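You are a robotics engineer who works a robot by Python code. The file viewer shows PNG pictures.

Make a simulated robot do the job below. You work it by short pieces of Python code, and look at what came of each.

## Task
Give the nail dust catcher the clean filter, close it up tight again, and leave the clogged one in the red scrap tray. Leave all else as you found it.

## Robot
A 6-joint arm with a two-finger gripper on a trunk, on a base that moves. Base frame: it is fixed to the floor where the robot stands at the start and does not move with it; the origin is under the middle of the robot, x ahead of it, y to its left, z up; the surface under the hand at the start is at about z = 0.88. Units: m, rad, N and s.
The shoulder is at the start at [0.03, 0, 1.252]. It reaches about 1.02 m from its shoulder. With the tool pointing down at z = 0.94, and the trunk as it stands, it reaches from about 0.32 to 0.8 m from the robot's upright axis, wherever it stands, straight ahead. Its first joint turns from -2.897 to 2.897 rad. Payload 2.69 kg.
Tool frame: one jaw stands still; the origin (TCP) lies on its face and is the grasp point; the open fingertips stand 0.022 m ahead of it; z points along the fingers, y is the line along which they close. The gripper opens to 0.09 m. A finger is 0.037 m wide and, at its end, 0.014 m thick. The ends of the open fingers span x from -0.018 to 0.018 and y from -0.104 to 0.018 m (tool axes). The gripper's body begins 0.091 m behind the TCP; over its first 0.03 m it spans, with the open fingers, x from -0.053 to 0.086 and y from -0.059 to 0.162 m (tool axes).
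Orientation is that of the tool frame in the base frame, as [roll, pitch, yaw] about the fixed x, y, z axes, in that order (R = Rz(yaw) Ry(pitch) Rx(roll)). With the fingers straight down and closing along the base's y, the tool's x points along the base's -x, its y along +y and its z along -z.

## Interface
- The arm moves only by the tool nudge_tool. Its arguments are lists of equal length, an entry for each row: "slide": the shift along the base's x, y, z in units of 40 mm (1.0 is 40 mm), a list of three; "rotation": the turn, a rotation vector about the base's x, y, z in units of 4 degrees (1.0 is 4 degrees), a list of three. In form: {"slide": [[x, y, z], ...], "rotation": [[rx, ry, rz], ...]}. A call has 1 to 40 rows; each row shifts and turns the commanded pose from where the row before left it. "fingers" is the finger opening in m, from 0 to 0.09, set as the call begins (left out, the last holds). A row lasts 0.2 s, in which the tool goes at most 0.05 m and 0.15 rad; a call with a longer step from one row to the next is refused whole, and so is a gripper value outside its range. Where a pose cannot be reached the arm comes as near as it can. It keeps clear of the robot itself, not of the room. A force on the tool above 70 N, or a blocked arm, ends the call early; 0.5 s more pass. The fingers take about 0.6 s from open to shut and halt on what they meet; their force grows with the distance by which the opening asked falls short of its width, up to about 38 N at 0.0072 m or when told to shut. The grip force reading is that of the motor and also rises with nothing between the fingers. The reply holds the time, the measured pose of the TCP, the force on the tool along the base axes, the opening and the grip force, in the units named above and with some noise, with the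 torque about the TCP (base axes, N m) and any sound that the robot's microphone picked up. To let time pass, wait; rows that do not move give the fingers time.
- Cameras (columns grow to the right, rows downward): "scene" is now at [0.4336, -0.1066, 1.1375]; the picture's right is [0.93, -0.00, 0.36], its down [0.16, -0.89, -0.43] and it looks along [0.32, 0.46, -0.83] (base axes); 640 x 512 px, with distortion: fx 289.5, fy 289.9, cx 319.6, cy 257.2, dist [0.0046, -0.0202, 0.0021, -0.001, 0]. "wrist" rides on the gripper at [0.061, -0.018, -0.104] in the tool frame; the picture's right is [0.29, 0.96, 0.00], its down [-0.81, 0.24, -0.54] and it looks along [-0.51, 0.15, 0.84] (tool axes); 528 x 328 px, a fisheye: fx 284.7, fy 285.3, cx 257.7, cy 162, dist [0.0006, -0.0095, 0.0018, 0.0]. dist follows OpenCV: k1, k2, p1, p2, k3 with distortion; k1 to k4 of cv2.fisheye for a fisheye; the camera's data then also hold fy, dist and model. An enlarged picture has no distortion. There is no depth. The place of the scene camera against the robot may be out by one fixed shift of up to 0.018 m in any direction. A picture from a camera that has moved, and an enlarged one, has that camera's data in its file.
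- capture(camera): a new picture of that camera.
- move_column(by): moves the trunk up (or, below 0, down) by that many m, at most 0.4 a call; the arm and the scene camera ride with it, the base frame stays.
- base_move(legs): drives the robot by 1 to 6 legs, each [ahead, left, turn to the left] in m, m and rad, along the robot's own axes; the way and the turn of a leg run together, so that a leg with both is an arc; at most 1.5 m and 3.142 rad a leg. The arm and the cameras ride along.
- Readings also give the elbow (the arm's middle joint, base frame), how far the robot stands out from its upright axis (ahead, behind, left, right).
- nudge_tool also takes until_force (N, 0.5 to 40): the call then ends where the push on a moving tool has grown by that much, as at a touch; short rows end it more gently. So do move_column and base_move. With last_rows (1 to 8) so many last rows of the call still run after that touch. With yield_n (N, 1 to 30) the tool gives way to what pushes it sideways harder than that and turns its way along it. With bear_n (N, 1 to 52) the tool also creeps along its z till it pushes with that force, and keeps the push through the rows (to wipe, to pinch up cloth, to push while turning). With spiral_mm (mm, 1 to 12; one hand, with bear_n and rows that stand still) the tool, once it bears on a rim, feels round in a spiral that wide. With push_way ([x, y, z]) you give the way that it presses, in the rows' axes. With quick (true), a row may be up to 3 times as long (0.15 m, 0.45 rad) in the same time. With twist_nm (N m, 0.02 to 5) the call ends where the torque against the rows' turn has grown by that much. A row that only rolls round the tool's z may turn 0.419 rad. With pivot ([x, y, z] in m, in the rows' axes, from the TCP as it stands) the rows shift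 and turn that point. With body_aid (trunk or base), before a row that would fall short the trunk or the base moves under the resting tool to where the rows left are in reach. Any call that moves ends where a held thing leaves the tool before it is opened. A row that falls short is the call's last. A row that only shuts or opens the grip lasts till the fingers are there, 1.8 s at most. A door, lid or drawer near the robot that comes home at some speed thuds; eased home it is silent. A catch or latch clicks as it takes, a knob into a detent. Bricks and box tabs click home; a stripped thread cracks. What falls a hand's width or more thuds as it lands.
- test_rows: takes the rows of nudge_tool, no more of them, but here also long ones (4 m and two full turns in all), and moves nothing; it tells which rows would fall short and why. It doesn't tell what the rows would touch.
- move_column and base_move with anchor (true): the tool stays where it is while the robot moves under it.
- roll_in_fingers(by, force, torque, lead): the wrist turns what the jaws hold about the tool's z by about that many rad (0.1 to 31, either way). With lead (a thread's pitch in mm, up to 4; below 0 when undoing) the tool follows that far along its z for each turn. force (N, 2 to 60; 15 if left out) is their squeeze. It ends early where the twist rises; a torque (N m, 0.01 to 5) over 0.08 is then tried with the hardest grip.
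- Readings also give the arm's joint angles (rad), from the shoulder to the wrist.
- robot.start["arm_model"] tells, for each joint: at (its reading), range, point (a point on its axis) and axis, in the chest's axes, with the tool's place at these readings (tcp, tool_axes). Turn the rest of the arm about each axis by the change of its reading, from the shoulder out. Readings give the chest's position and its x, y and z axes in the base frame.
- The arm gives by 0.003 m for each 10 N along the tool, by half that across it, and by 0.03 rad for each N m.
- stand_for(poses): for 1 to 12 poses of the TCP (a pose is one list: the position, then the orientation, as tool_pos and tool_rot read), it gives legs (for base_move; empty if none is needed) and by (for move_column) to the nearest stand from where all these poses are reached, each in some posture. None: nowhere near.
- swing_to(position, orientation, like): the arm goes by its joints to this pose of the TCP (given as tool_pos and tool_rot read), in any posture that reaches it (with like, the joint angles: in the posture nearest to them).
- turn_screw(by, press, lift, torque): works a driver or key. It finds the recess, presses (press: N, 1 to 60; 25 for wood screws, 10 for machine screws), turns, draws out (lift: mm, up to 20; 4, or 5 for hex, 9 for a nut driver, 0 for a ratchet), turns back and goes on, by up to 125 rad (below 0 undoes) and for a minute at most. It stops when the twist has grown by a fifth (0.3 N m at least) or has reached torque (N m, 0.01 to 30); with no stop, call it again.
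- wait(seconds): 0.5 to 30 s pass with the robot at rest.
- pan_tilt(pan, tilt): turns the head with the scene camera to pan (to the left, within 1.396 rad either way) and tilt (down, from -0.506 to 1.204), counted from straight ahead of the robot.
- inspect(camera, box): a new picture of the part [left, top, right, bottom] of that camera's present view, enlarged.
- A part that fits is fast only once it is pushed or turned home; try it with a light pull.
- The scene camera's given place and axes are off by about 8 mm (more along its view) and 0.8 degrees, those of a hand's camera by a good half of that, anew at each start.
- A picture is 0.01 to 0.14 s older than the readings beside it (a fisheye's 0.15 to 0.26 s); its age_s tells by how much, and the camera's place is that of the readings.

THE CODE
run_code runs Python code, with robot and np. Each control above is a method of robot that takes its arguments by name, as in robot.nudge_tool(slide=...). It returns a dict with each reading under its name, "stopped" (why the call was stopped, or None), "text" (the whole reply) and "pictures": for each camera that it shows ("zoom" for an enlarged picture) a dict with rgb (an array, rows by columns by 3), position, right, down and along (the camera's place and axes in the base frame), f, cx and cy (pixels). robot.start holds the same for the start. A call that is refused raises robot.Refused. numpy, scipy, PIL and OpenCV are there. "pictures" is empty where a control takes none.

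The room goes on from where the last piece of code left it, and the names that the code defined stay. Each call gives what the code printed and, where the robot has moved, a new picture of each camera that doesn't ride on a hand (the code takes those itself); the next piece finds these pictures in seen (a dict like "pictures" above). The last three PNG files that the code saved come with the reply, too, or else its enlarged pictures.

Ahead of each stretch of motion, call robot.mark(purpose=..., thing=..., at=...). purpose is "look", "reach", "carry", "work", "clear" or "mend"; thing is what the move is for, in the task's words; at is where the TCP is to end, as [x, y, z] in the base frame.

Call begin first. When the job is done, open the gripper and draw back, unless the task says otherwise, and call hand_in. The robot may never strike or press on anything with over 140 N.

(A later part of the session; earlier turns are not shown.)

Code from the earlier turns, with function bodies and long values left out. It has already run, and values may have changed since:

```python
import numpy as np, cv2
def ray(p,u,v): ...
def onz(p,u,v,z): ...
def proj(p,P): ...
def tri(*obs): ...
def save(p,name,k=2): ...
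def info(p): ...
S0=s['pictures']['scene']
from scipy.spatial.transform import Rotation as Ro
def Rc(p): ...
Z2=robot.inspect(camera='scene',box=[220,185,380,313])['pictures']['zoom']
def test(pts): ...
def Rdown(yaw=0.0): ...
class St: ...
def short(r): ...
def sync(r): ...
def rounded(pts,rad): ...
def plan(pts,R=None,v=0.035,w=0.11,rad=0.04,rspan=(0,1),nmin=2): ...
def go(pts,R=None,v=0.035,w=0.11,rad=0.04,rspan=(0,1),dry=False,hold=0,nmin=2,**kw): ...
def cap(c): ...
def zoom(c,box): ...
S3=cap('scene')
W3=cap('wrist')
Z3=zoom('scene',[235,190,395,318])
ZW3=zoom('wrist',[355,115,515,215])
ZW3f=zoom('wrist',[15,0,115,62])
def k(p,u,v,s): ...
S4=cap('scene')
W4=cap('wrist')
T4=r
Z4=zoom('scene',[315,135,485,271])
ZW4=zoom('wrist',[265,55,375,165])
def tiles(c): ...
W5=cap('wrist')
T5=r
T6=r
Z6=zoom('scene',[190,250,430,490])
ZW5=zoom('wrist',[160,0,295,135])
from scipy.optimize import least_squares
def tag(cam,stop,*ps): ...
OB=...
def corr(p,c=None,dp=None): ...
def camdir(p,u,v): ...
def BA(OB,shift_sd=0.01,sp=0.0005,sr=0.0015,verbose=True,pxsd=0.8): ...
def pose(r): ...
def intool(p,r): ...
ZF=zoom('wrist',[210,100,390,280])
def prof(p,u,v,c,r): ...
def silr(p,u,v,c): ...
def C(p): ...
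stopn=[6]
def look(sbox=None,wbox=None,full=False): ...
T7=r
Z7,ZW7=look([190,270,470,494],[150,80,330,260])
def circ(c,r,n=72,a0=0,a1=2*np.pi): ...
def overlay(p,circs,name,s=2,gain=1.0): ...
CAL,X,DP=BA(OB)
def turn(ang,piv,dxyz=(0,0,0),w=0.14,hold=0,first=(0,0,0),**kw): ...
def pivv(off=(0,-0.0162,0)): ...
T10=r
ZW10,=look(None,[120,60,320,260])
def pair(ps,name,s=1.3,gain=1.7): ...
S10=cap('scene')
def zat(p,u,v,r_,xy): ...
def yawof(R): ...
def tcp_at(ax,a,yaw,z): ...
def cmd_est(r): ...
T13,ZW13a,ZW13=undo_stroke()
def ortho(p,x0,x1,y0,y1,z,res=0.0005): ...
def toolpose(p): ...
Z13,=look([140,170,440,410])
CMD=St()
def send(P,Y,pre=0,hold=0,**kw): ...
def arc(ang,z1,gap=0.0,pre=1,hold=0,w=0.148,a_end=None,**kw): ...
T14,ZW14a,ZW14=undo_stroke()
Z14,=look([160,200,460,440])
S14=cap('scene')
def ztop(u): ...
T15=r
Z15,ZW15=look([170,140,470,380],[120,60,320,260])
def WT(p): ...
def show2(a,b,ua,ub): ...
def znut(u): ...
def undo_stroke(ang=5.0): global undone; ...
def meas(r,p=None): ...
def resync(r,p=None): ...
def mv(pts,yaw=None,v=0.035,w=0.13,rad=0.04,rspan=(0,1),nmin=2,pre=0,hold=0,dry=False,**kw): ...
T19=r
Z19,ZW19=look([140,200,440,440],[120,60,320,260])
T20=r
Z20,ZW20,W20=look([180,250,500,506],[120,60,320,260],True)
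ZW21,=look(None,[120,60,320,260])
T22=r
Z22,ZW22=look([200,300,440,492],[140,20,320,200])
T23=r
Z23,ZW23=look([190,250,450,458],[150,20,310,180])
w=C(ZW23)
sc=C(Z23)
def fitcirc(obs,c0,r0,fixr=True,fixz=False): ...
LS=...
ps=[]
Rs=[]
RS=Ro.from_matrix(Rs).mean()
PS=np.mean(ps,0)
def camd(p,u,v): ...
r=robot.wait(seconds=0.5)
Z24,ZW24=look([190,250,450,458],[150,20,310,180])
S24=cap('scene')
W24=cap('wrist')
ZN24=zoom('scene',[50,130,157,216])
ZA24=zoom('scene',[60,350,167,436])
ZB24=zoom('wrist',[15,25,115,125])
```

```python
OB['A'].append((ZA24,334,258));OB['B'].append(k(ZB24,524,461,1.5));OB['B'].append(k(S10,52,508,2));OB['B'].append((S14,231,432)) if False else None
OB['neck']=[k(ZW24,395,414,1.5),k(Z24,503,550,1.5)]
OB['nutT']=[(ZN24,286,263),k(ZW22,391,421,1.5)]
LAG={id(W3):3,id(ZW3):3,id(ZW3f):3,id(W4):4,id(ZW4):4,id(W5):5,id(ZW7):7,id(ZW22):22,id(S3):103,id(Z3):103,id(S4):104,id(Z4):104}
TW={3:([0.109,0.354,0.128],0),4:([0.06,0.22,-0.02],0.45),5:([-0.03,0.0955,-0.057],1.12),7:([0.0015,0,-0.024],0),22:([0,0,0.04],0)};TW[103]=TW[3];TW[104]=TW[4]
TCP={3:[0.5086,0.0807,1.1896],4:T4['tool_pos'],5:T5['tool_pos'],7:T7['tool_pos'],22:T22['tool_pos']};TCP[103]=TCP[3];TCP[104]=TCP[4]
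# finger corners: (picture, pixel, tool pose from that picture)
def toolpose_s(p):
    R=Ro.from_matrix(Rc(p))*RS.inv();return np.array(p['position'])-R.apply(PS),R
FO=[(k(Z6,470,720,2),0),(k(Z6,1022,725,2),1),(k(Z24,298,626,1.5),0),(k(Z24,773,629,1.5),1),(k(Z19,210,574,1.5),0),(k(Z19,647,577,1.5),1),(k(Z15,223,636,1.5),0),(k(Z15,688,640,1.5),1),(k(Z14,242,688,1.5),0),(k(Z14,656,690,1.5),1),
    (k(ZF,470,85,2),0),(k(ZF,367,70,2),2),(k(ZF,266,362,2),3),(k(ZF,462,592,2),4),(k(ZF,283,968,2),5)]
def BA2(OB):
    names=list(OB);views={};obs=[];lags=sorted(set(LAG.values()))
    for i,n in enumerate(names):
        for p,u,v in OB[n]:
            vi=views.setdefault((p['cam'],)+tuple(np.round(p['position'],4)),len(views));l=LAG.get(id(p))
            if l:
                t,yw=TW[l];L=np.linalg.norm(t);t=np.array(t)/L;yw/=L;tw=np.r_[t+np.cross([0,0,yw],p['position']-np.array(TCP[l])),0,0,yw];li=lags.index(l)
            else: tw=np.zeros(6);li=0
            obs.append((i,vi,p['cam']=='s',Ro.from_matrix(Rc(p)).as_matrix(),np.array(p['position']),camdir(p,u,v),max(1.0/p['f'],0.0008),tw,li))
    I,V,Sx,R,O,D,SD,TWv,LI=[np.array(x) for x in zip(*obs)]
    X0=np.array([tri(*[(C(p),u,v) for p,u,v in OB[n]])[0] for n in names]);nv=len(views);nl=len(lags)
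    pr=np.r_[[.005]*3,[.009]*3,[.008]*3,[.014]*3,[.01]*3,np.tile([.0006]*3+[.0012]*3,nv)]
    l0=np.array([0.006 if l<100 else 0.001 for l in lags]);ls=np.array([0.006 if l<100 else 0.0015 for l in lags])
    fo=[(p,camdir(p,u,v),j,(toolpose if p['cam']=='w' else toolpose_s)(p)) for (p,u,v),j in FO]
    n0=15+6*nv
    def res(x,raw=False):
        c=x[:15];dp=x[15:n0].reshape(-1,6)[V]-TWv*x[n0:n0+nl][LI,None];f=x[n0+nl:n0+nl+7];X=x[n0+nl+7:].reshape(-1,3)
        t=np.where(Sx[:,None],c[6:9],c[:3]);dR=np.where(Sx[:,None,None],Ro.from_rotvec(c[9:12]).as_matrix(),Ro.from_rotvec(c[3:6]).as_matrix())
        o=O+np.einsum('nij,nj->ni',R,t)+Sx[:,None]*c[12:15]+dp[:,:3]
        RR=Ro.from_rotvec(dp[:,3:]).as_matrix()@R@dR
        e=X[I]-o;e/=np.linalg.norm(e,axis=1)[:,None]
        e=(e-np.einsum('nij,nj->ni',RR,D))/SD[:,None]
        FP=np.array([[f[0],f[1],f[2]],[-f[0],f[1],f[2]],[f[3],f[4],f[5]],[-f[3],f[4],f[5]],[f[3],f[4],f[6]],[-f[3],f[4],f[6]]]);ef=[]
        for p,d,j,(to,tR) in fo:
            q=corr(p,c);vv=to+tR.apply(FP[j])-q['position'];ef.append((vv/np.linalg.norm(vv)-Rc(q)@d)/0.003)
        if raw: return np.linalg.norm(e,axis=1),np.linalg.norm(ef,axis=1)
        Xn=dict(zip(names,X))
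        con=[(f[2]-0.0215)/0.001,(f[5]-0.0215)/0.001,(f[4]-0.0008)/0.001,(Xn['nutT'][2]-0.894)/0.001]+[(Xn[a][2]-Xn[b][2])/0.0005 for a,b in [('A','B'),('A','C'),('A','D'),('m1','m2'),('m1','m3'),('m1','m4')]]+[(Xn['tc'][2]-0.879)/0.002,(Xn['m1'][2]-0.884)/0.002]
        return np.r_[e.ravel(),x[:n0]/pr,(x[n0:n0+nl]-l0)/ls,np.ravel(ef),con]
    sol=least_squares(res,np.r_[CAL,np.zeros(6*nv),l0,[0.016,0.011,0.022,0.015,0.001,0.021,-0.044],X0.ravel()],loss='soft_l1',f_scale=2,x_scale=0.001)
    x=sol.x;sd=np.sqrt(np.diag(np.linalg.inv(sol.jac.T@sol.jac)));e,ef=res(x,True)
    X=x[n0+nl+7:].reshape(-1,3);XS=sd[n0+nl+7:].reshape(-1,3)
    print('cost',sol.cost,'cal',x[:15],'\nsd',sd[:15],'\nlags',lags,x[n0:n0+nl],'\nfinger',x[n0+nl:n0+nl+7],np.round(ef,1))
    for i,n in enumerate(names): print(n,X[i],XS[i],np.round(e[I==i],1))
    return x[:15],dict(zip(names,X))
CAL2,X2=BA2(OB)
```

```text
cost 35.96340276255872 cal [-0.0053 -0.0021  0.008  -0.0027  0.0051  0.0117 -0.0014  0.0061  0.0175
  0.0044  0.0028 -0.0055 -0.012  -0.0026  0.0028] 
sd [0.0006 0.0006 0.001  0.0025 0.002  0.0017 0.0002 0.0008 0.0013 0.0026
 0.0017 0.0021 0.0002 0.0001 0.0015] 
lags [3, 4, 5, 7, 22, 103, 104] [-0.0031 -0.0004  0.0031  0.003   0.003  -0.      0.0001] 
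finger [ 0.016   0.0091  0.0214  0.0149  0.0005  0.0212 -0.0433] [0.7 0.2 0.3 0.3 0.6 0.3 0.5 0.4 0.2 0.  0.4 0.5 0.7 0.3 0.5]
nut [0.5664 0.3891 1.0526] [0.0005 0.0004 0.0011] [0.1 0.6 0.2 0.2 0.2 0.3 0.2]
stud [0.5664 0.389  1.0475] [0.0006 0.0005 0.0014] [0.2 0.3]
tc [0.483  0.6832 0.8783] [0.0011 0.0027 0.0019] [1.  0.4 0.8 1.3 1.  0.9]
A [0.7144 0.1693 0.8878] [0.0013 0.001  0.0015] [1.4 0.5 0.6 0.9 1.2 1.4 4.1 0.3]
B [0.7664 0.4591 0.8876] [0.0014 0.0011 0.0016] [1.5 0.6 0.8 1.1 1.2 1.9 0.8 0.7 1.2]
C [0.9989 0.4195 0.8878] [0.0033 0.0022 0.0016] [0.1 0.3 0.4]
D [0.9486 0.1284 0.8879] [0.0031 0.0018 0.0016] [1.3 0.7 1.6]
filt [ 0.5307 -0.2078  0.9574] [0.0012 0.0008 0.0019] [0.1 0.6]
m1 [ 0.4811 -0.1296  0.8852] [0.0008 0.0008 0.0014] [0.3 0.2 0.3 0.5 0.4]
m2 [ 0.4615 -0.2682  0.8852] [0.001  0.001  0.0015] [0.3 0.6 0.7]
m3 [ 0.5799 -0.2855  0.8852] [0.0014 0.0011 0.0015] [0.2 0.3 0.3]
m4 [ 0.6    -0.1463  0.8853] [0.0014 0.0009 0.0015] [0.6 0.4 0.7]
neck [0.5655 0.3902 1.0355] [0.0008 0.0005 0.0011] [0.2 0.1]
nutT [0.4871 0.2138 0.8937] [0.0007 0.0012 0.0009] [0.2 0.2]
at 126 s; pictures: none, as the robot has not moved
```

```python
CAL=CAL2;DZ=0.0
def N_(p):
    # calibrated camera, placed as if the tool stood exactly at the commanded point
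    q=C(p);o,R=(toolpose if p['cam']=='w' else toolpose_s)(p);q['position']=q['position']-o+p['cmd'];return q
def look(sbox=None,wbox=None,full=False):
    stopn[0]+=1;out=[]
    if sbox is not None:
        z=zoom('scene',sbox);tag('s',stopn[0],z);save(z,'z.png',1.5);out.append(z)
    if wbox is not None:
        z=zoom('wrist',wbox);tag('w',stopn[0],z);save(z,'zw.png',1.5);out.append(z)
    if full:
        z=cap('wrist');tag('w',stopn[0],z);save(z,'w.png',2);out.append(z)
    for z in out: z['cmd']=CMD.p.copy()
    return out
Z24['cmd']=ZW24['cmd']=CMD.p.copy()
nk=tri(k(N_(ZW24),395,414,1.5),k(N_(Z24),503,550,1.5));print(nk)
print('stud',[onz(*k(N_(ZW24),395,446,1.5),z) for z in (1.046,1.048)])
ob=[k(N_(ZW24),*uv,1.5) for uv in [(402,253),(340,274),(480,283)]]+[k(N_(Z24),*uv,1.5) for uv in [(500,320),(408,354),(593,355)]]
print('neck foot fit',fitcirc(ob,[0.564,0.39,1.015],0.016,True))
nk=nk[0]
tgt=[nk[0]-0.0172,nk[1],1.040]
robot.mark(purpose='reach',thing='cover of the nail dust catcher',at=tgt)
r=mv([[nk[0]-0.020,nk[1],1.05],tgt],v=0.015,rad=0.008,hold=3);T25=r
Z25,ZW25=look([170,230,490,486],[120,60,320,260])
```

```text
(array([0.5653, 0.3891, 1.0363]), [7.057393451818132e-05, 7.057393451831706e-05])
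stud [array([0.5643, 0.3894, 1.046 ]), array([0.5643, 0.3886, 1.048 ])]
neck foot fit (array([0.5647, 0.3893, 1.0173, 0.016 ]), np.float64(0.00017154565703862007))
t 127.6 pos [0.5484, 0.3896, 1.0398] rot [3.141, 0.001, -1.572] F [0.1, -0.4, 1.3] T [0.0, 0.0, 0.0] w 0.0458 g 0.0 stop None
    mean force: [0.21, 0.14, 0.09]
    joint angles: [-0.644, 0.85, 0.0, 1.417, 0.003, 0.871, -0.929]
    joints allow a turn about the tool's z of: [3.84, -2.094]
    cmd [0.5481 0.3891 1.04  ] 1.571
at 128 s; pictures: scene, z.png, zw.png
```

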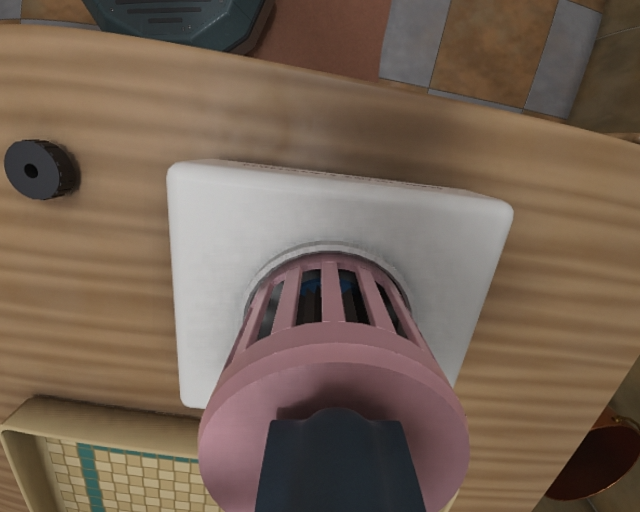

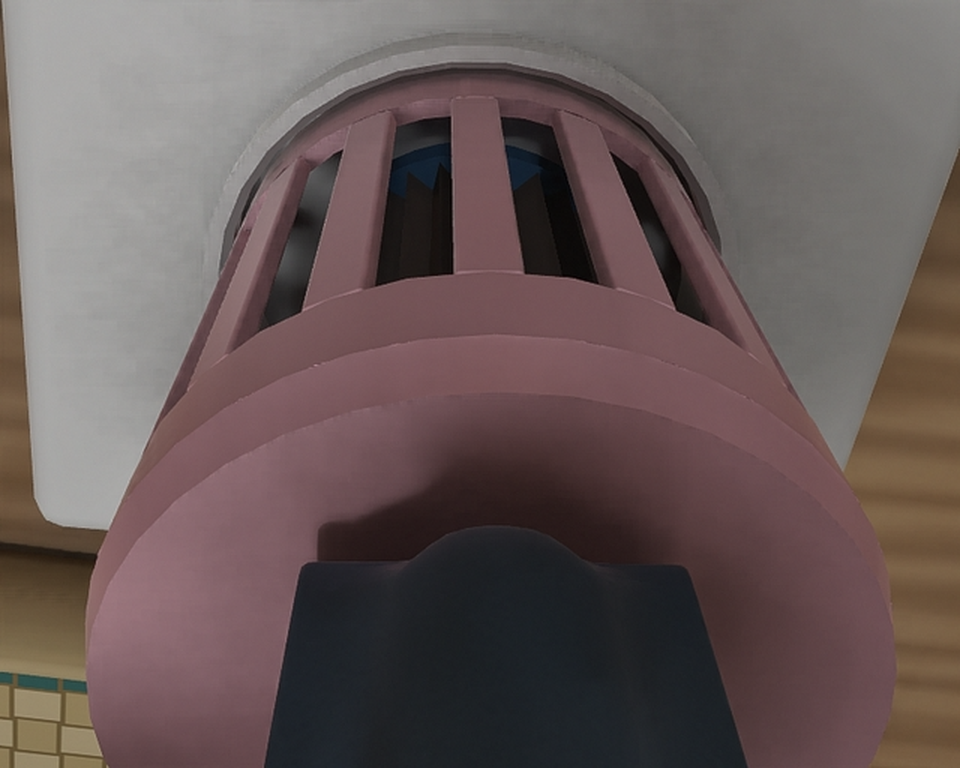

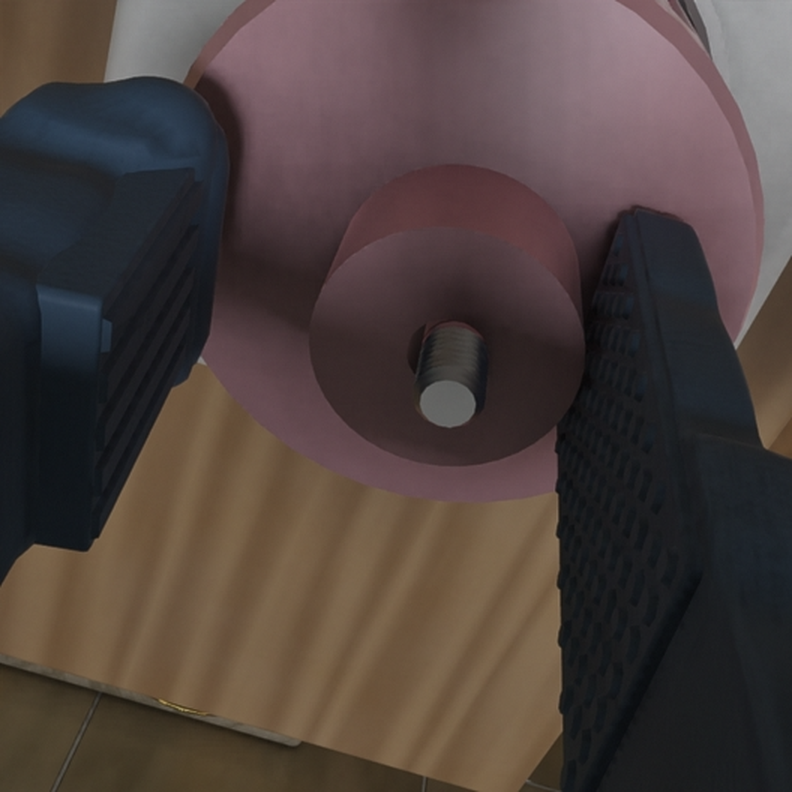

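```python
print(tri(k(N_(ZW24),395,446,1.5),k(N_(ZW25),448,403,1.5)),onz(*k(N_(ZW25),447,355,1.5),1.036))
r=mv([CMD.p+[0.0006,0,0]],fingers=0.025,hold=4);T26=r
Z26,ZW26=look([170,230,490,486],[120,60,320,260]);COVER_ON=CMD.p.copy()
robot.mark(purpose='carry',thing='cover of the nail dust catcher',at=[0.578,0.205,0.985])
r=mv([CMD.p+[0,0,0.03]],v=0.005,until_force=6,hold=0)
if not r['stopped']:
    r=mv([COVER_ON+[0,0,0.135]],v=0.02,hold=3);T27=r
Z27,ZW27=look([170,230,490,486],[120,60,320,260]);pair([ZW26,ZW27],'zw.png',1.5,1.4)
```

```text
(array([0.5643, 0.3891, 1.0468]), [5.0268128236419436e-05, 5.0268128236394994e-05]) [0.5651 0.3897 1.036 ]
t 129.4 pos [0.5488, 0.3898, 1.0403] rot [-3.139, 0.0, -1.571] F [-0.2, 0.0, 1.1] T [0.01, 0.05, 0.0] w 0.0294 g 22.7 stop None
    mean force: [0.55, 0.0, 1.46]
    joint angles: [-0.646, 0.848, 0.0, 1.419, -0.003, 0.867, -0.922]
    joints allow a turn about the tool's z of: [3.84, -2.094]
    cmd [0.5487 0.3891 1.04  ] 1.571
t 131.5 pos [0.5481, 0.3891, 1.0685] rot [-3.137, 0.0, -1.571] F [0.0, 0.1, -1.2] T [-0.02, -0.02, -0.01] w 0.0294 g 23.0 stop None
    joint angles: [-0.646, 0.806, 0.0, 1.408, -0.003, 0.918, -0.922]
    joints allow a turn about the tool's z of: [3.84, -2.094]
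    cmd [0.5487 0.3891 1.07  ] 1.571
t 133.8 pos [0.5474, 0.3902, 1.1755] rot [-3.137, 0.0, -1.571] F [0.0, 0.4, -0.2] T [-0.02, 0.01, -0.01] w 0.0294 g 22.1 stop None
    mean force: [0.4, -0.23, -0.99]
    joint angles: [-0.646, 0.682, 0.0, 1.332, -0.003, 1.119, -0.923]
    joints allow a turn about the tool's z of: [3.84, -2.094]
    cmd [0.5487 0.3891 1.175 ] 1.571
at 134 s; pictures: scene, z.png, zw.png
```

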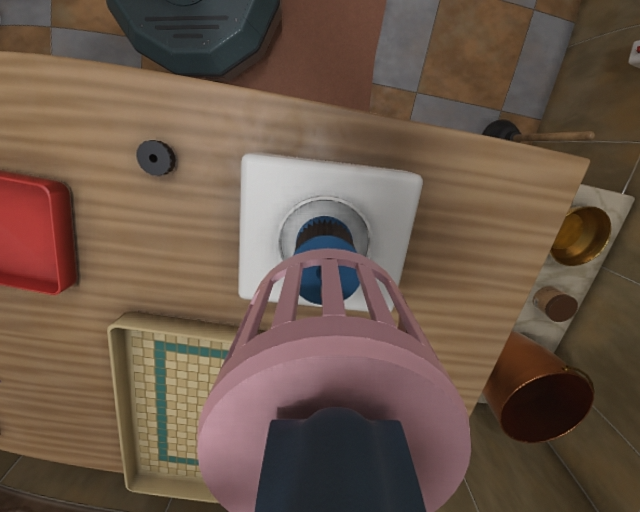

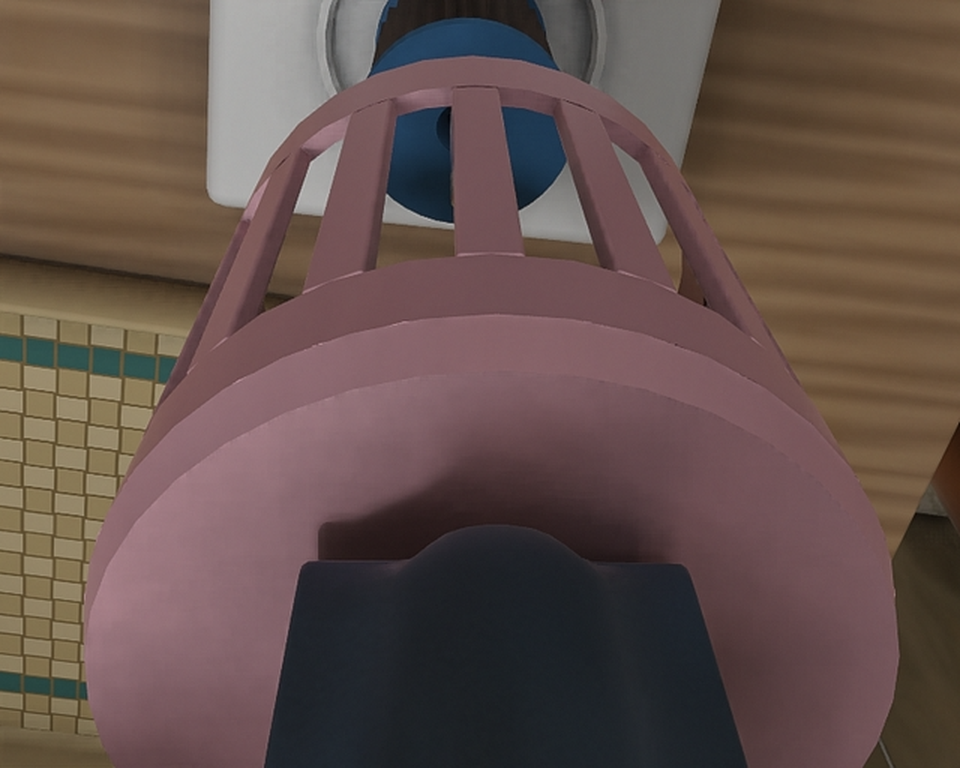

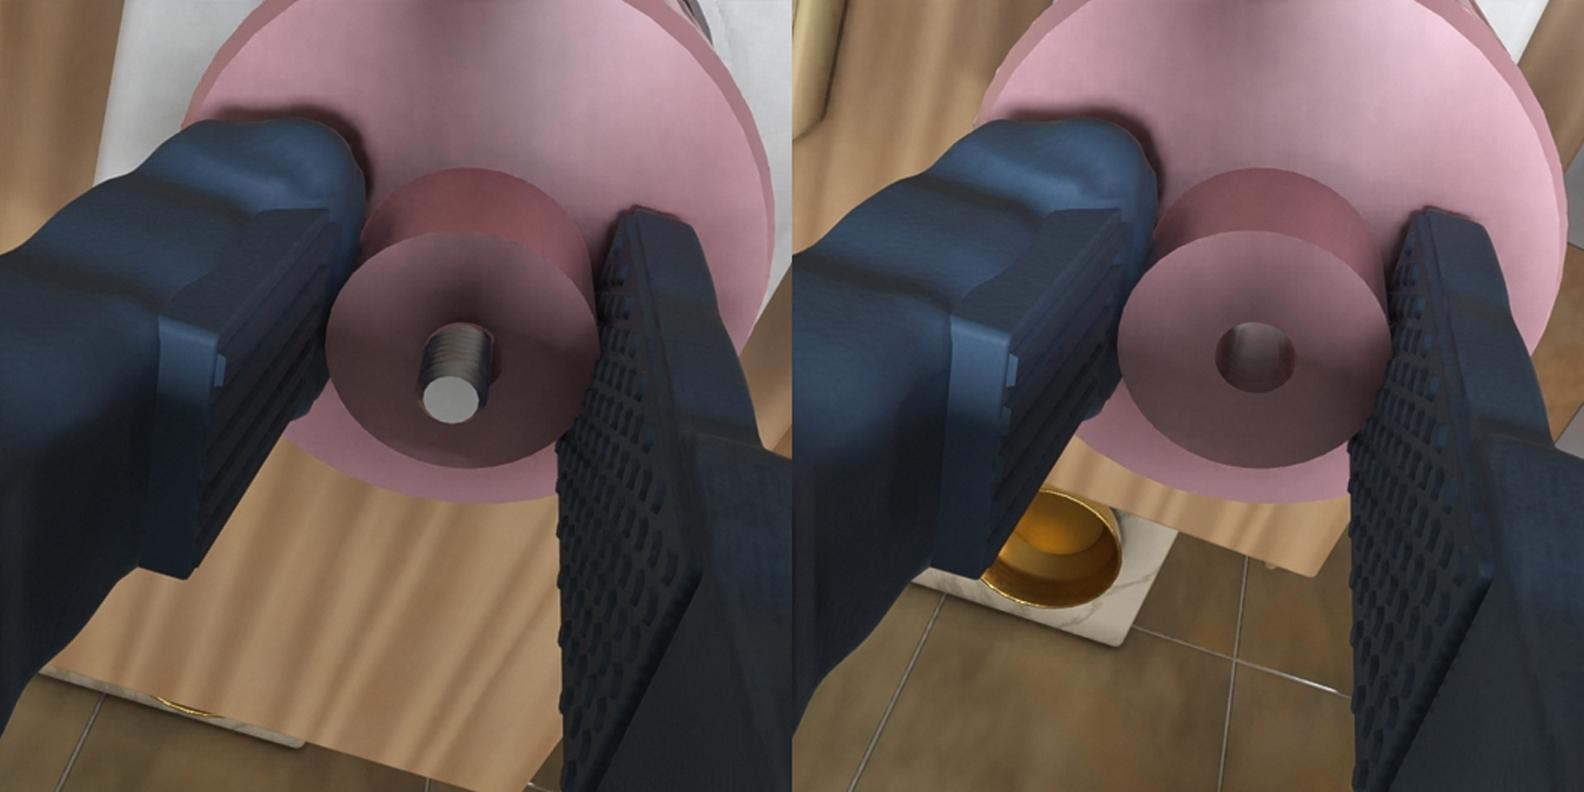

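```python
STUD=np.array([0.5643,0.3891,1.0468])
S27=cap('scene');tag('s',27,S27);S27['cmd']=CMD.p.copy();q=N_(S27)
cc=onz(*k(N_(ZW27),463,357,1.5),1.171);print(cc,cc-CMD.p)
print('cover bottom',prof(*k(N_(Z27),476,56,1.5),cc,0.0413))
for n,uv,z in [('tray',(69,180),0.905),('tray',(58,294),0.905),('basket',(107,326),0.915),('basket',(235,338),0.915),('box',(240,153),0.933),('box',(237,298),0.933),('box',(423,174),0.933),('nut',(153,158),0.894)]: print(n,onz(q,*uv,z))
for uv in [(325,181),(425,225),(423,362),(283,322)]: print('tray0',onz(C(S0),*uv,0.905))
print(tri((C(S0),325,181),(q,66,183)),tri((C(S0),425,225),(q,58,293)))
```

```text
[0.5639 0.3895 1.171 ] [ 0.0152  0.0004 -0.004 ]
cover bottom 1.072368160312475
tray [0.5068 0.1294 0.905 ]
tray [0.6374 0.0773 0.905 ]
basket [0.6742 0.134  0.915 ]
basket [0.6904 0.2843 0.915 ]
box [0.4809 0.3141 0.933 ]
box [0.6265 0.2976 0.933 ]
box [0.4981 0.4795 0.933 ]
nut [0.4865 0.2144 0.894 ]
tray0 [0.5168 0.1095 0.905 ]
tray0 [0.6426 0.0844 0.905 ]
tray0 [ 0.6091 -0.0687  0.905 ]
tray0 [ 0.4807 -0.0461  0.905 ]
(array([0.5152, 0.1169, 0.8971]), [0.004610791929430478, 0.004610791929430518]) (array([0.636 , 0.0803, 0.909 ]), [0.001908505575405965, 0.0019085055754058712])
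at 134 s; pictures: none, as the robot has not moved
```

```python
robot.mark(purpose='carry',thing='cover of the nail dust catcher',at=[0.58,0.20,0.983])
r=mv([[0.58,0.20,1.175],[0.58,0.20,0.992]],rad=0.10)
r=mv([[0.58,0.20,0.975]],v=0.002,until_force=2.5);T28=r
Z28,ZW28=look([170,230,490,486],[120,60,320,260]);COVER_T=CMD.p.copy()
```

```text
t 136.7 pos [0.5786, 0.2002, 0.9914] rot [-3.137, 0.0, -1.571] F [-0.2, -0.9, -1.1] T [-0.03, 0.0, 0.0] w 0.0294 g 22.5 stop None
    joint angles: [-0.349, 0.801, 0.0, 1.684, -0.002, 0.646, -1.218]
    joints allow a turn about the tool's z of: [4.189, -1.745]
    cmd [0.58  0.2   0.992] 1.571
t 138.7 pos [0.5785, 0.1998, 0.9834] rot [-3.137, 0.0, -1.571] F [-1.2, -0.7, -1.1] T [0.02, 0.02, 0.01] w 0.0294 g 22.5 stop stopped in row 8: the force on the tool changed by as much as was asked; the commanded pose now lies on the row's line, as far along as the tool got
    joint angles: [-0.351, 0.817, 0.0, 1.681, -0.002, 0.635, -1.216]
    joints allow a turn about the tool's z of: [4.189, -1.745]
    stopped in row 8: the force on the tool changed by as much as was asked; the commanded pose now lies on the row's line, as far along as the tool got
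    cmd [0.58  0.2   0.975] 1.571
    resync [0.5783 0.2003 0.9835] 1.5705926535897932
at 139 s; pictures: scene, z.png, zw.png
```

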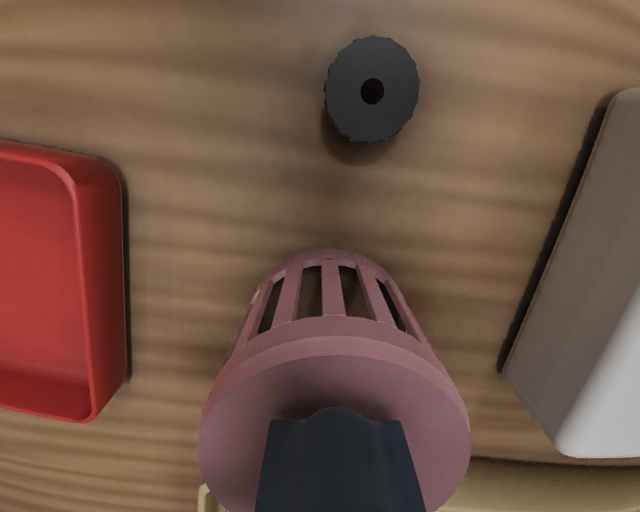

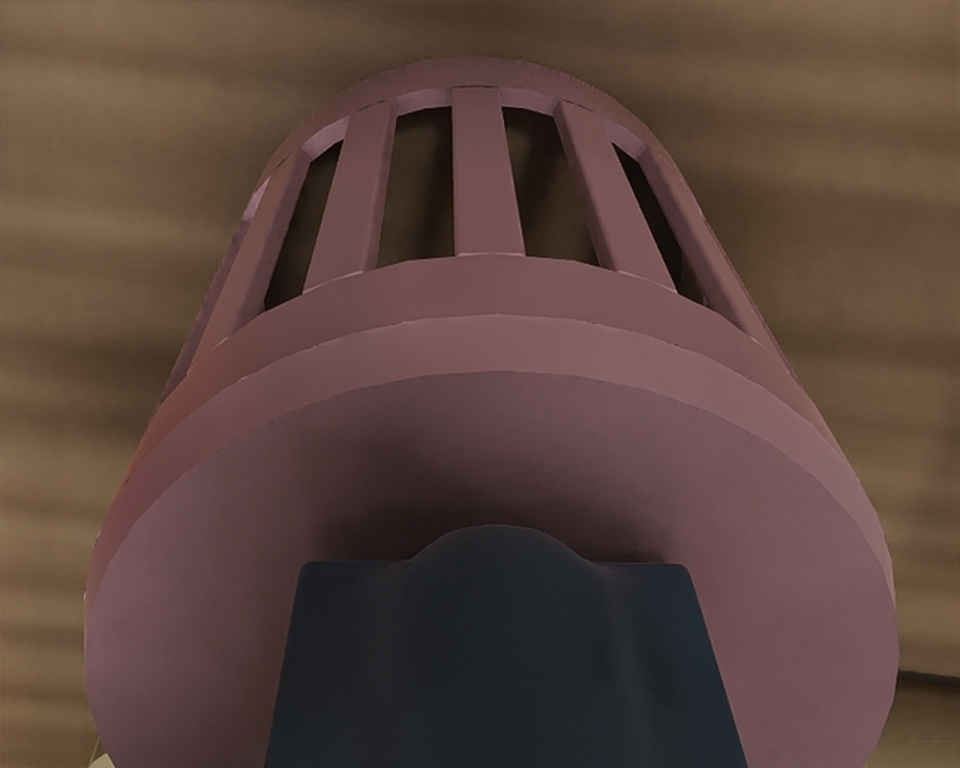

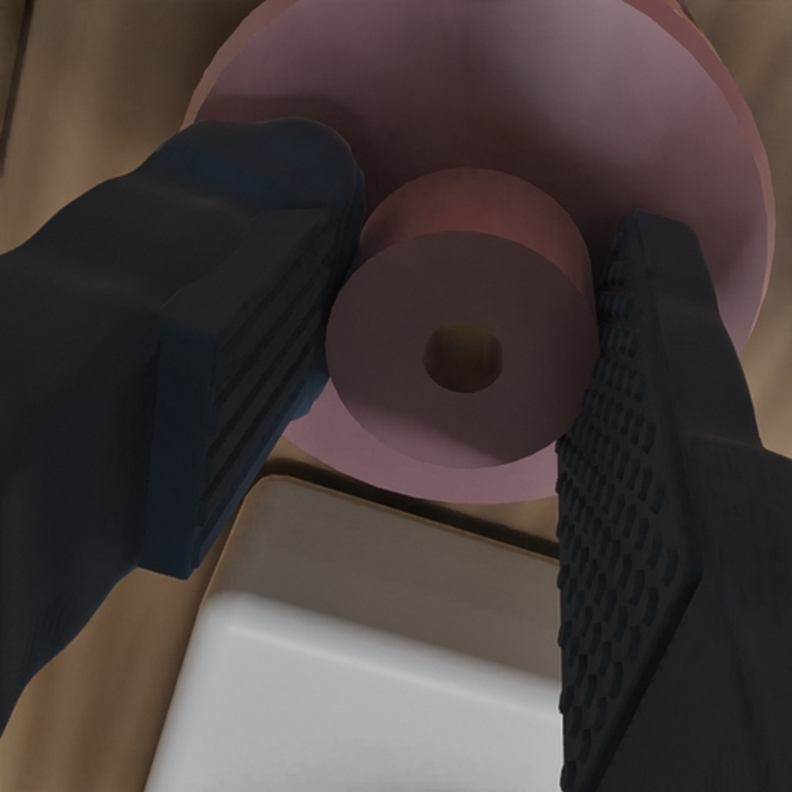

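```python
ob=[k(C(Z2),*uv,1.5) for uv in [(305,410),(821,380),(580,103),(548,683),(400,180),(740,600)]]+[k(C(ZW3f),*uv,2) for uv in [(317,490),(395,405),(530,716),(620,630)]]
print('filter top',fitcirc(ob,X2['filt'],0.028,False))
robot.mark(purpose='clear',thing='cover of the nail dust catcher',at=[0.575,0.2,1.03])
r=mv([CMD.p+[-0.003,0,0.002],CMD.p+[-0.003,0,0.03]],v=0.015,rad=0.002,fingers=0.074,pre=3)
robot.mark(purpose='reach',thing='clogged filter',at=[0.53,0.389,1.0])
r=mv([[0.57,0.22,1.10],[0.53,0.389,1.088]],rad=0.06,hold=3);T29=r
Z29,ZW29=look([190,210,470,434],[100,0,320,220])
```

```text
filter top (array([ 0.5293, -0.2074,  0.9609,  0.0277]), np.float64(0.0010591055554942004))
t 141.0 pos [0.577, 0.2002, 1.0133] rot [-3.141, -0.001, -1.571] F [-0.3, 0.0, -0.4] T [0.01, 0.01, 0.02] w 0.0734 g 0.1 stop None
    joint angles: [-0.353, 0.761, 0.0, 1.691, -0.003, 0.682, -1.215]
    joints allow a turn about the tool's z of: [4.189, -1.745]
    cmd [0.5753 0.2003 1.0135] 1.571
t 143.8 pos [0.5301, 0.3887, 1.0884] rot [-3.141, -0.001, -1.571] F [-0.3, 0.4, 0.7] T [-0.03, 0.0, 0.0] w 0.0734 g 0.0 stop None
    mean force: [0.11, 0.11, 0.04]
    joint angles: [-0.663, 0.749, 0.0, 1.468, -0.003, 0.92, -0.904]
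    joints allow a turn about the tool's z of: [3.84, -2.094]
    cmd [0.53  0.389 1.088] 1.571
at 144 s; pictures: scene, z.png, zw.png
```

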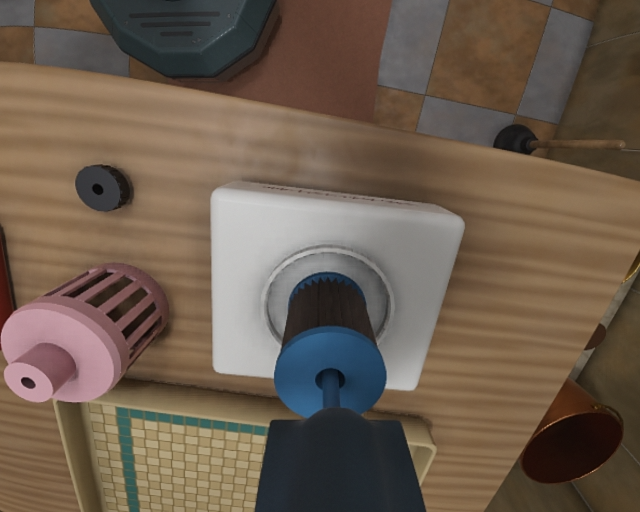

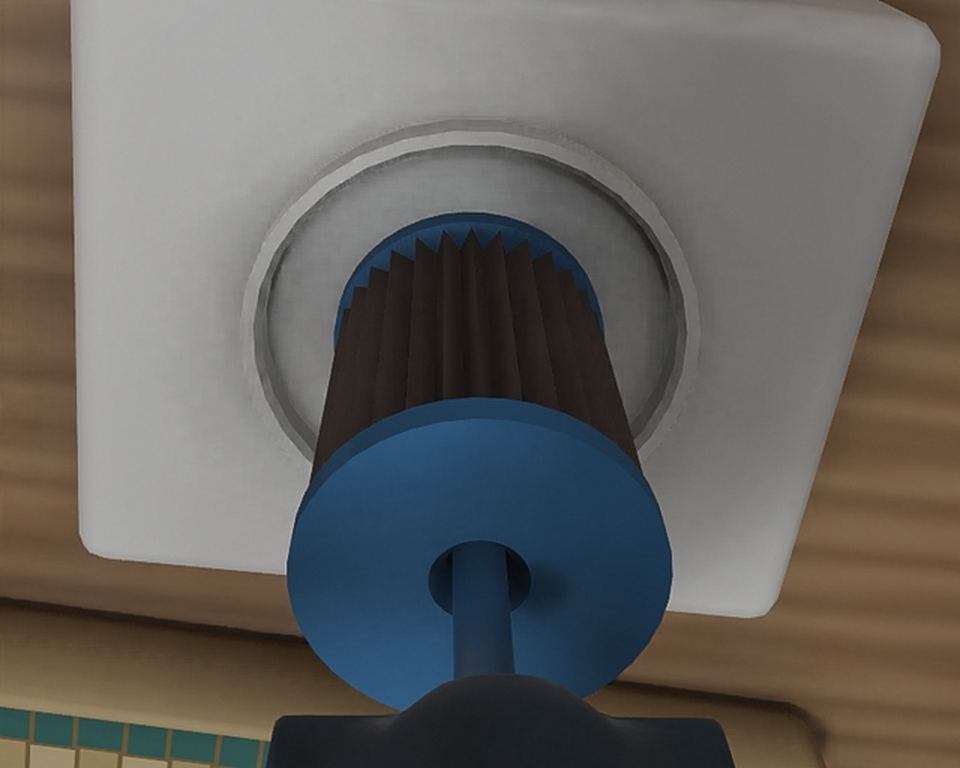

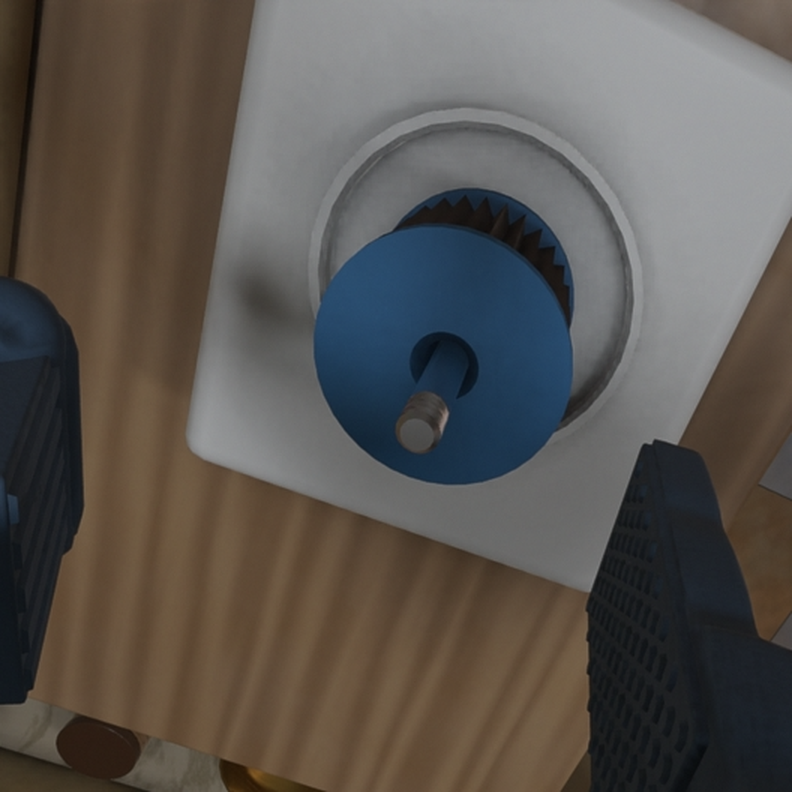

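```python
w=N_(ZW29);sc=N_(Z29)
ob=[k(w,*uv,1.5) for uv in [(314,345),(572,365),(450,484),(440,224),(350,440),(540,445)]]+[k(sc,*uv,1.5) for uv in [(287,580),(672,580),(478,419),(340,670),(630,665)]]
ft=fitcirc(ob,[0.564,0.389,1.01],0.028,False);print(ft)
print('stud',onz(*k(w,417,434,1.5),1.0468))
ob=[k(w,*uv,1.5) for uv in [(470,188),(410,212),(550,230),(573,290)]]+[k(sc,*uv,1.5) for uv in [(468,212),(370,251),(570,253),(604,335),(334,335)]]
print('bottom',fitcirc(ob,[0.564,0.389,0.937],ft[0][3],True))
ob=[k(w,*uv,1.5) for uv in [(468,121),(321,260),(631,300),(580,170)]]+[k(sc,*uv,1.5) for uv in [(470,144),(254,330),(686,340)]]
print('rim inner',fitcirc(ob,[0.564,0.389,0.943],0.044,False))
W29=cap('wrist');tag('w',29,W29)
for p,s_,cs in [(ZW25,1.5,[((193,169),(190,375)),((103,293),(90,550))]),(ZW27,1.5,[((329,209),(308,413)),((220,334),(188,579))]),(W5,2,[((247,183),(243,300)),((212,255),(213,388))])]:
    wb=WT(p)
    for A_,B_ in cs:
        o1,d1=ray(*k(wb,*A_,s_));o2,d2=ray(*k(wb,*B_,s_))
        zs=np.linspace(-.05,.03,801);e=[abs((o1+d1*(z-o1[2])/d1[2])[0]+(o2+d2*(z-o2[2])/d2[2])[0]) for z in zs];z=zs[np.argmin(e)]
        print(o1+d1*(z-o1[2])/d1[2],o2+d2*(z-o2[2])/d2[2])
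save(W29,'w.png')
```

```text
(array([0.5654, 0.3906, 1.006 , 0.0279]), np.float64(0.000508758495704538))
stud [0.5643 0.3903 1.0468]
bottom (array([0.5648, 0.3907, 0.9375, 0.0279]), np.float64(0.0008544512127404078))
rim inner (array([0.5643, 0.3907, 0.9429, 0.0437]), np.float64(0.0007569631152317263))
[ 0.0128 -0.0476  0.006 ] [-0.0128 -0.0456  0.006 ]
[ 0.0138 -0.0458 -0.0244] [-0.0138 -0.0457 -0.0244]
[ 0.0131 -0.033   0.0042] [-0.0131 -0.0311  0.0042]
[ 0.0135 -0.0363 -0.0258] [-0.0136 -0.0363 -0.0258]
[ 0.0135 -0.0623  0.0033] [-0.0135 -0.0617  0.0033]
[ 0.0133 -0.0558 -0.0251] [-0.0133 -0.0562 -0.0251]
at 144 s; pictures: w.png
```

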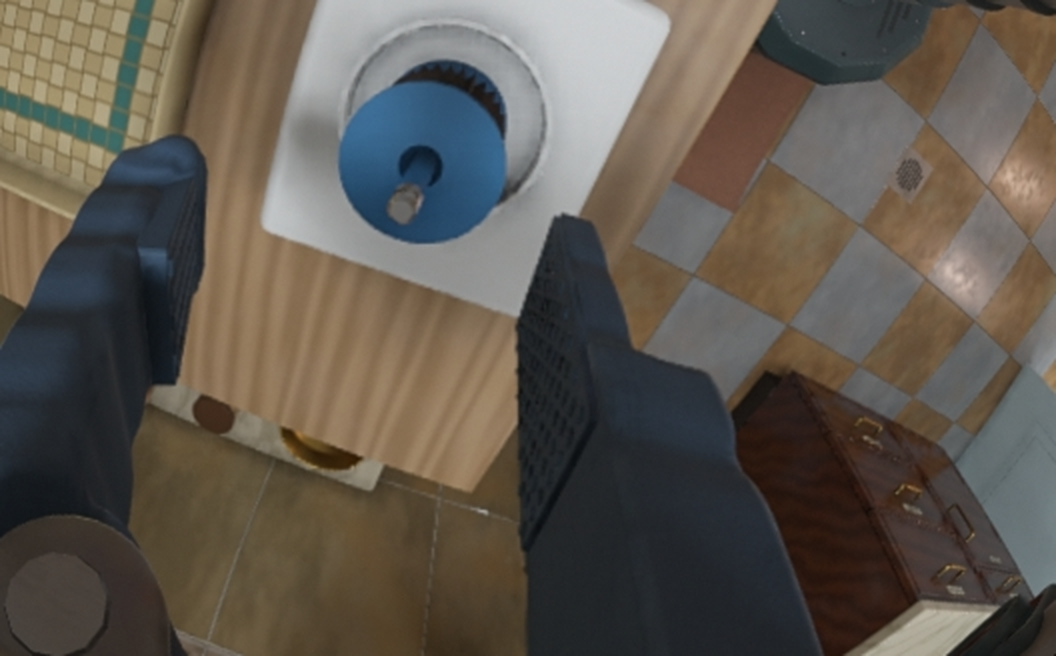

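```python
fc=np.array([0.5652,0.3904]);STUD=np.array([0.5643,0.3898,1.0468])
tgt=[fc[0]-0.0295,fc[1],0.975]
robot.mark(purpose='reach',thing='clogged filter',at=tgt)
r=mv([[fc[0]-0.033,fc[1],1.03],[fc[0]-0.032,fc[1],0.995]],v=0.025,rad=0.02)
r=mv([tgt],v=0.005,until_force=4,hold=3);T30=r
Z30,ZW30,W30=look([170,230,490,486],[60,90,330,328],True)
```

```text
t 145.3 pos [0.533, 0.3902, 0.9957] rot [-3.141, -0.001, -1.571] F [-0.3, 0.5, 0.1] T [-0.02, -0.01, -0.02] w 0.0734 g 0.0 stop None
    joint angles: [-0.661, 0.894, 0.0, 1.471, -0.003, 0.773, -0.906]
    joints allow a turn about the tool's z of: [3.84, -2.094]
    cmd [0.5332 0.3904 0.995 ] 1.571
t 147.4 pos [0.5362, 0.3901, 0.9747] rot [-3.141, -0.001, -1.571] F [-0.3, -0.3, 0.2] T [-0.03, 0.0, 0.02] w 0.0734 g 0.0 stop None
    mean force: [-0.12, -0.37, -0.18]
    joint angles: [-0.658, 0.934, 0.0, 1.454, -0.003, 0.749, -0.908]
    joints allow a turn about the tool's z of: [3.84, -2.094]
    cmd [0.5357 0.3904 0.975 ] 1.571
at 147 s; pictures: scene, z.png, zw.png, w.png
```

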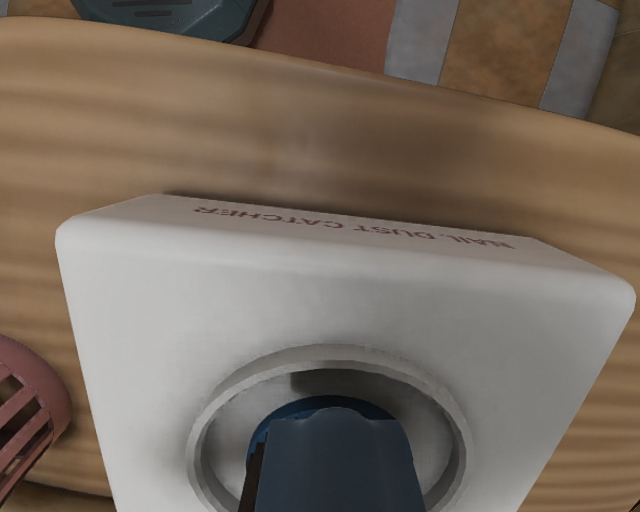

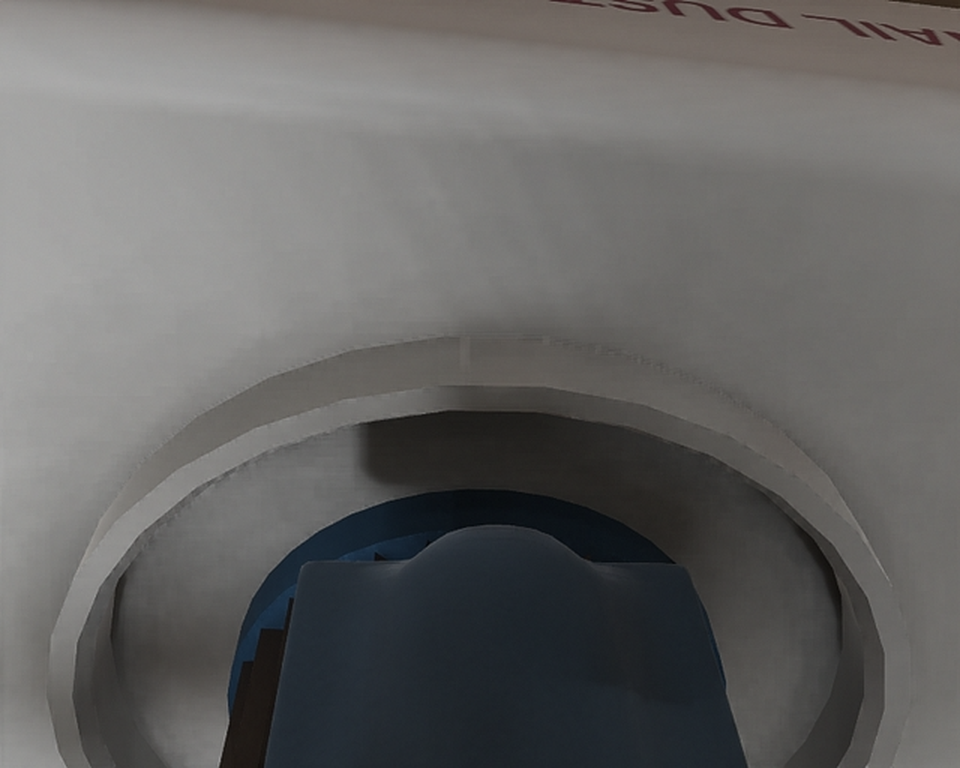

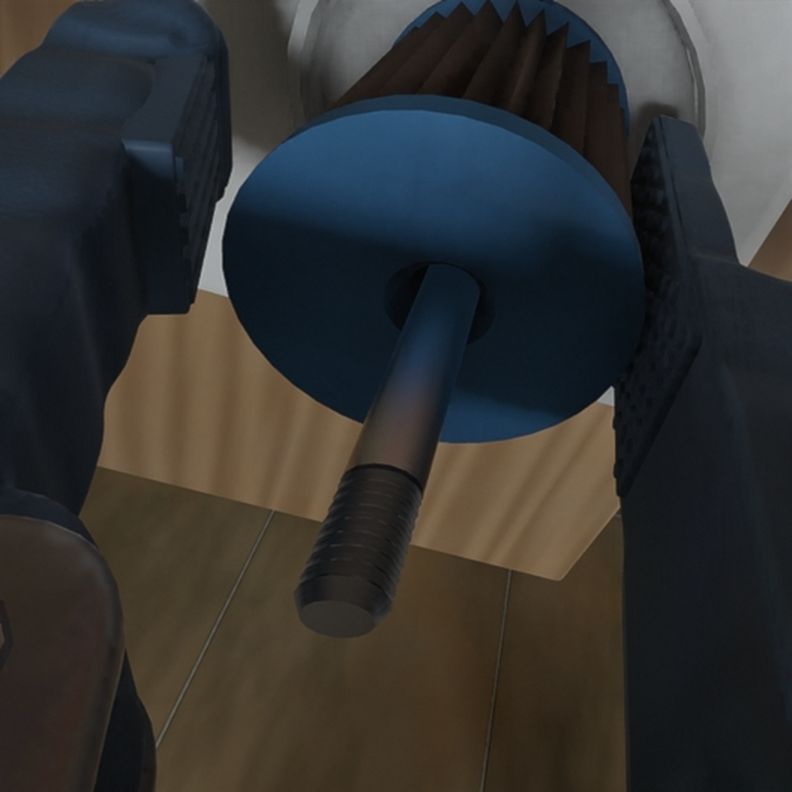

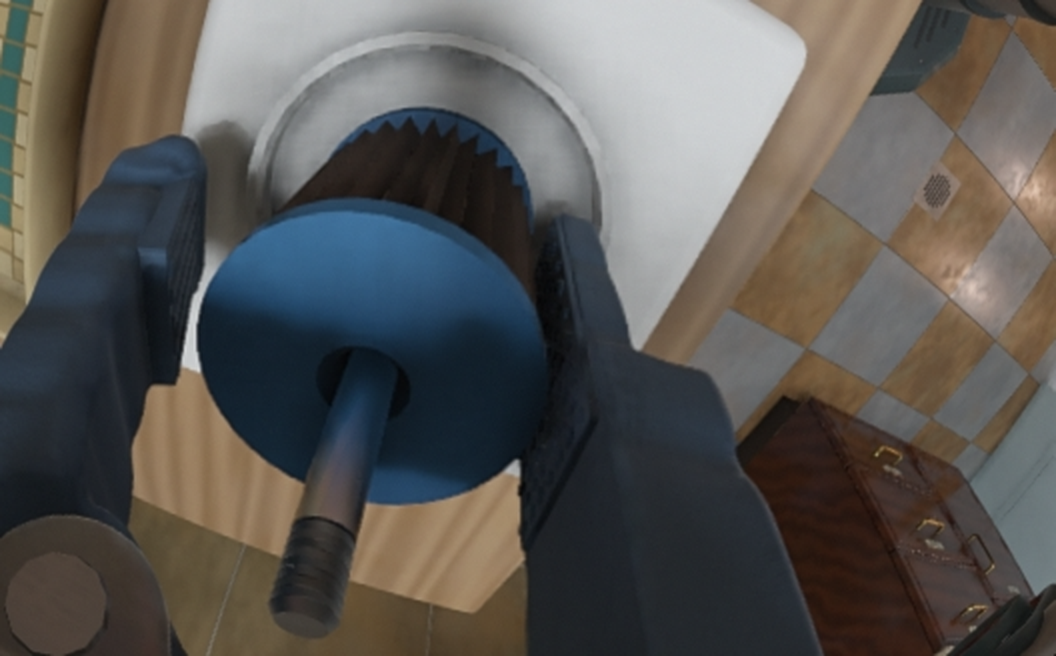

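```python
print('stud',tri(k(N_(ZW30),337,618,1.5),k(N_(ZW29),417,434,1.5)))
r=mv([CMD.p+[0.001,-0.0003,0]],fingers=0.053,hold=4);T31=r
Z31,W31=look([170,230,490,486],None,True);FILT_ON=CMD.p.copy()
```

```text
stud (array([0.5641, 0.3913, 1.0445]), [0.0004108934402898657, 0.00041089344029016984])
t 149.2 pos [0.5369, 0.39, 0.9753] rot [-3.141, 0.0, -1.573] F [-0.5, 0.9, -0.6] T [0.02, 0.01, 0.05] w 0.0605 g 30.5 stop None
    mean force: [-0.83, 0.72, 0.01]
    joint angles: [-0.656, 0.934, 0.0, 1.45, -0.002, 0.754, -0.913]
    joints allow a turn about the tool's z of: [3.84, -2.094]
    cmd [0.5367 0.3901 0.975 ] 1.571
at 149 s; pictures: scene, z.png, w.png
```

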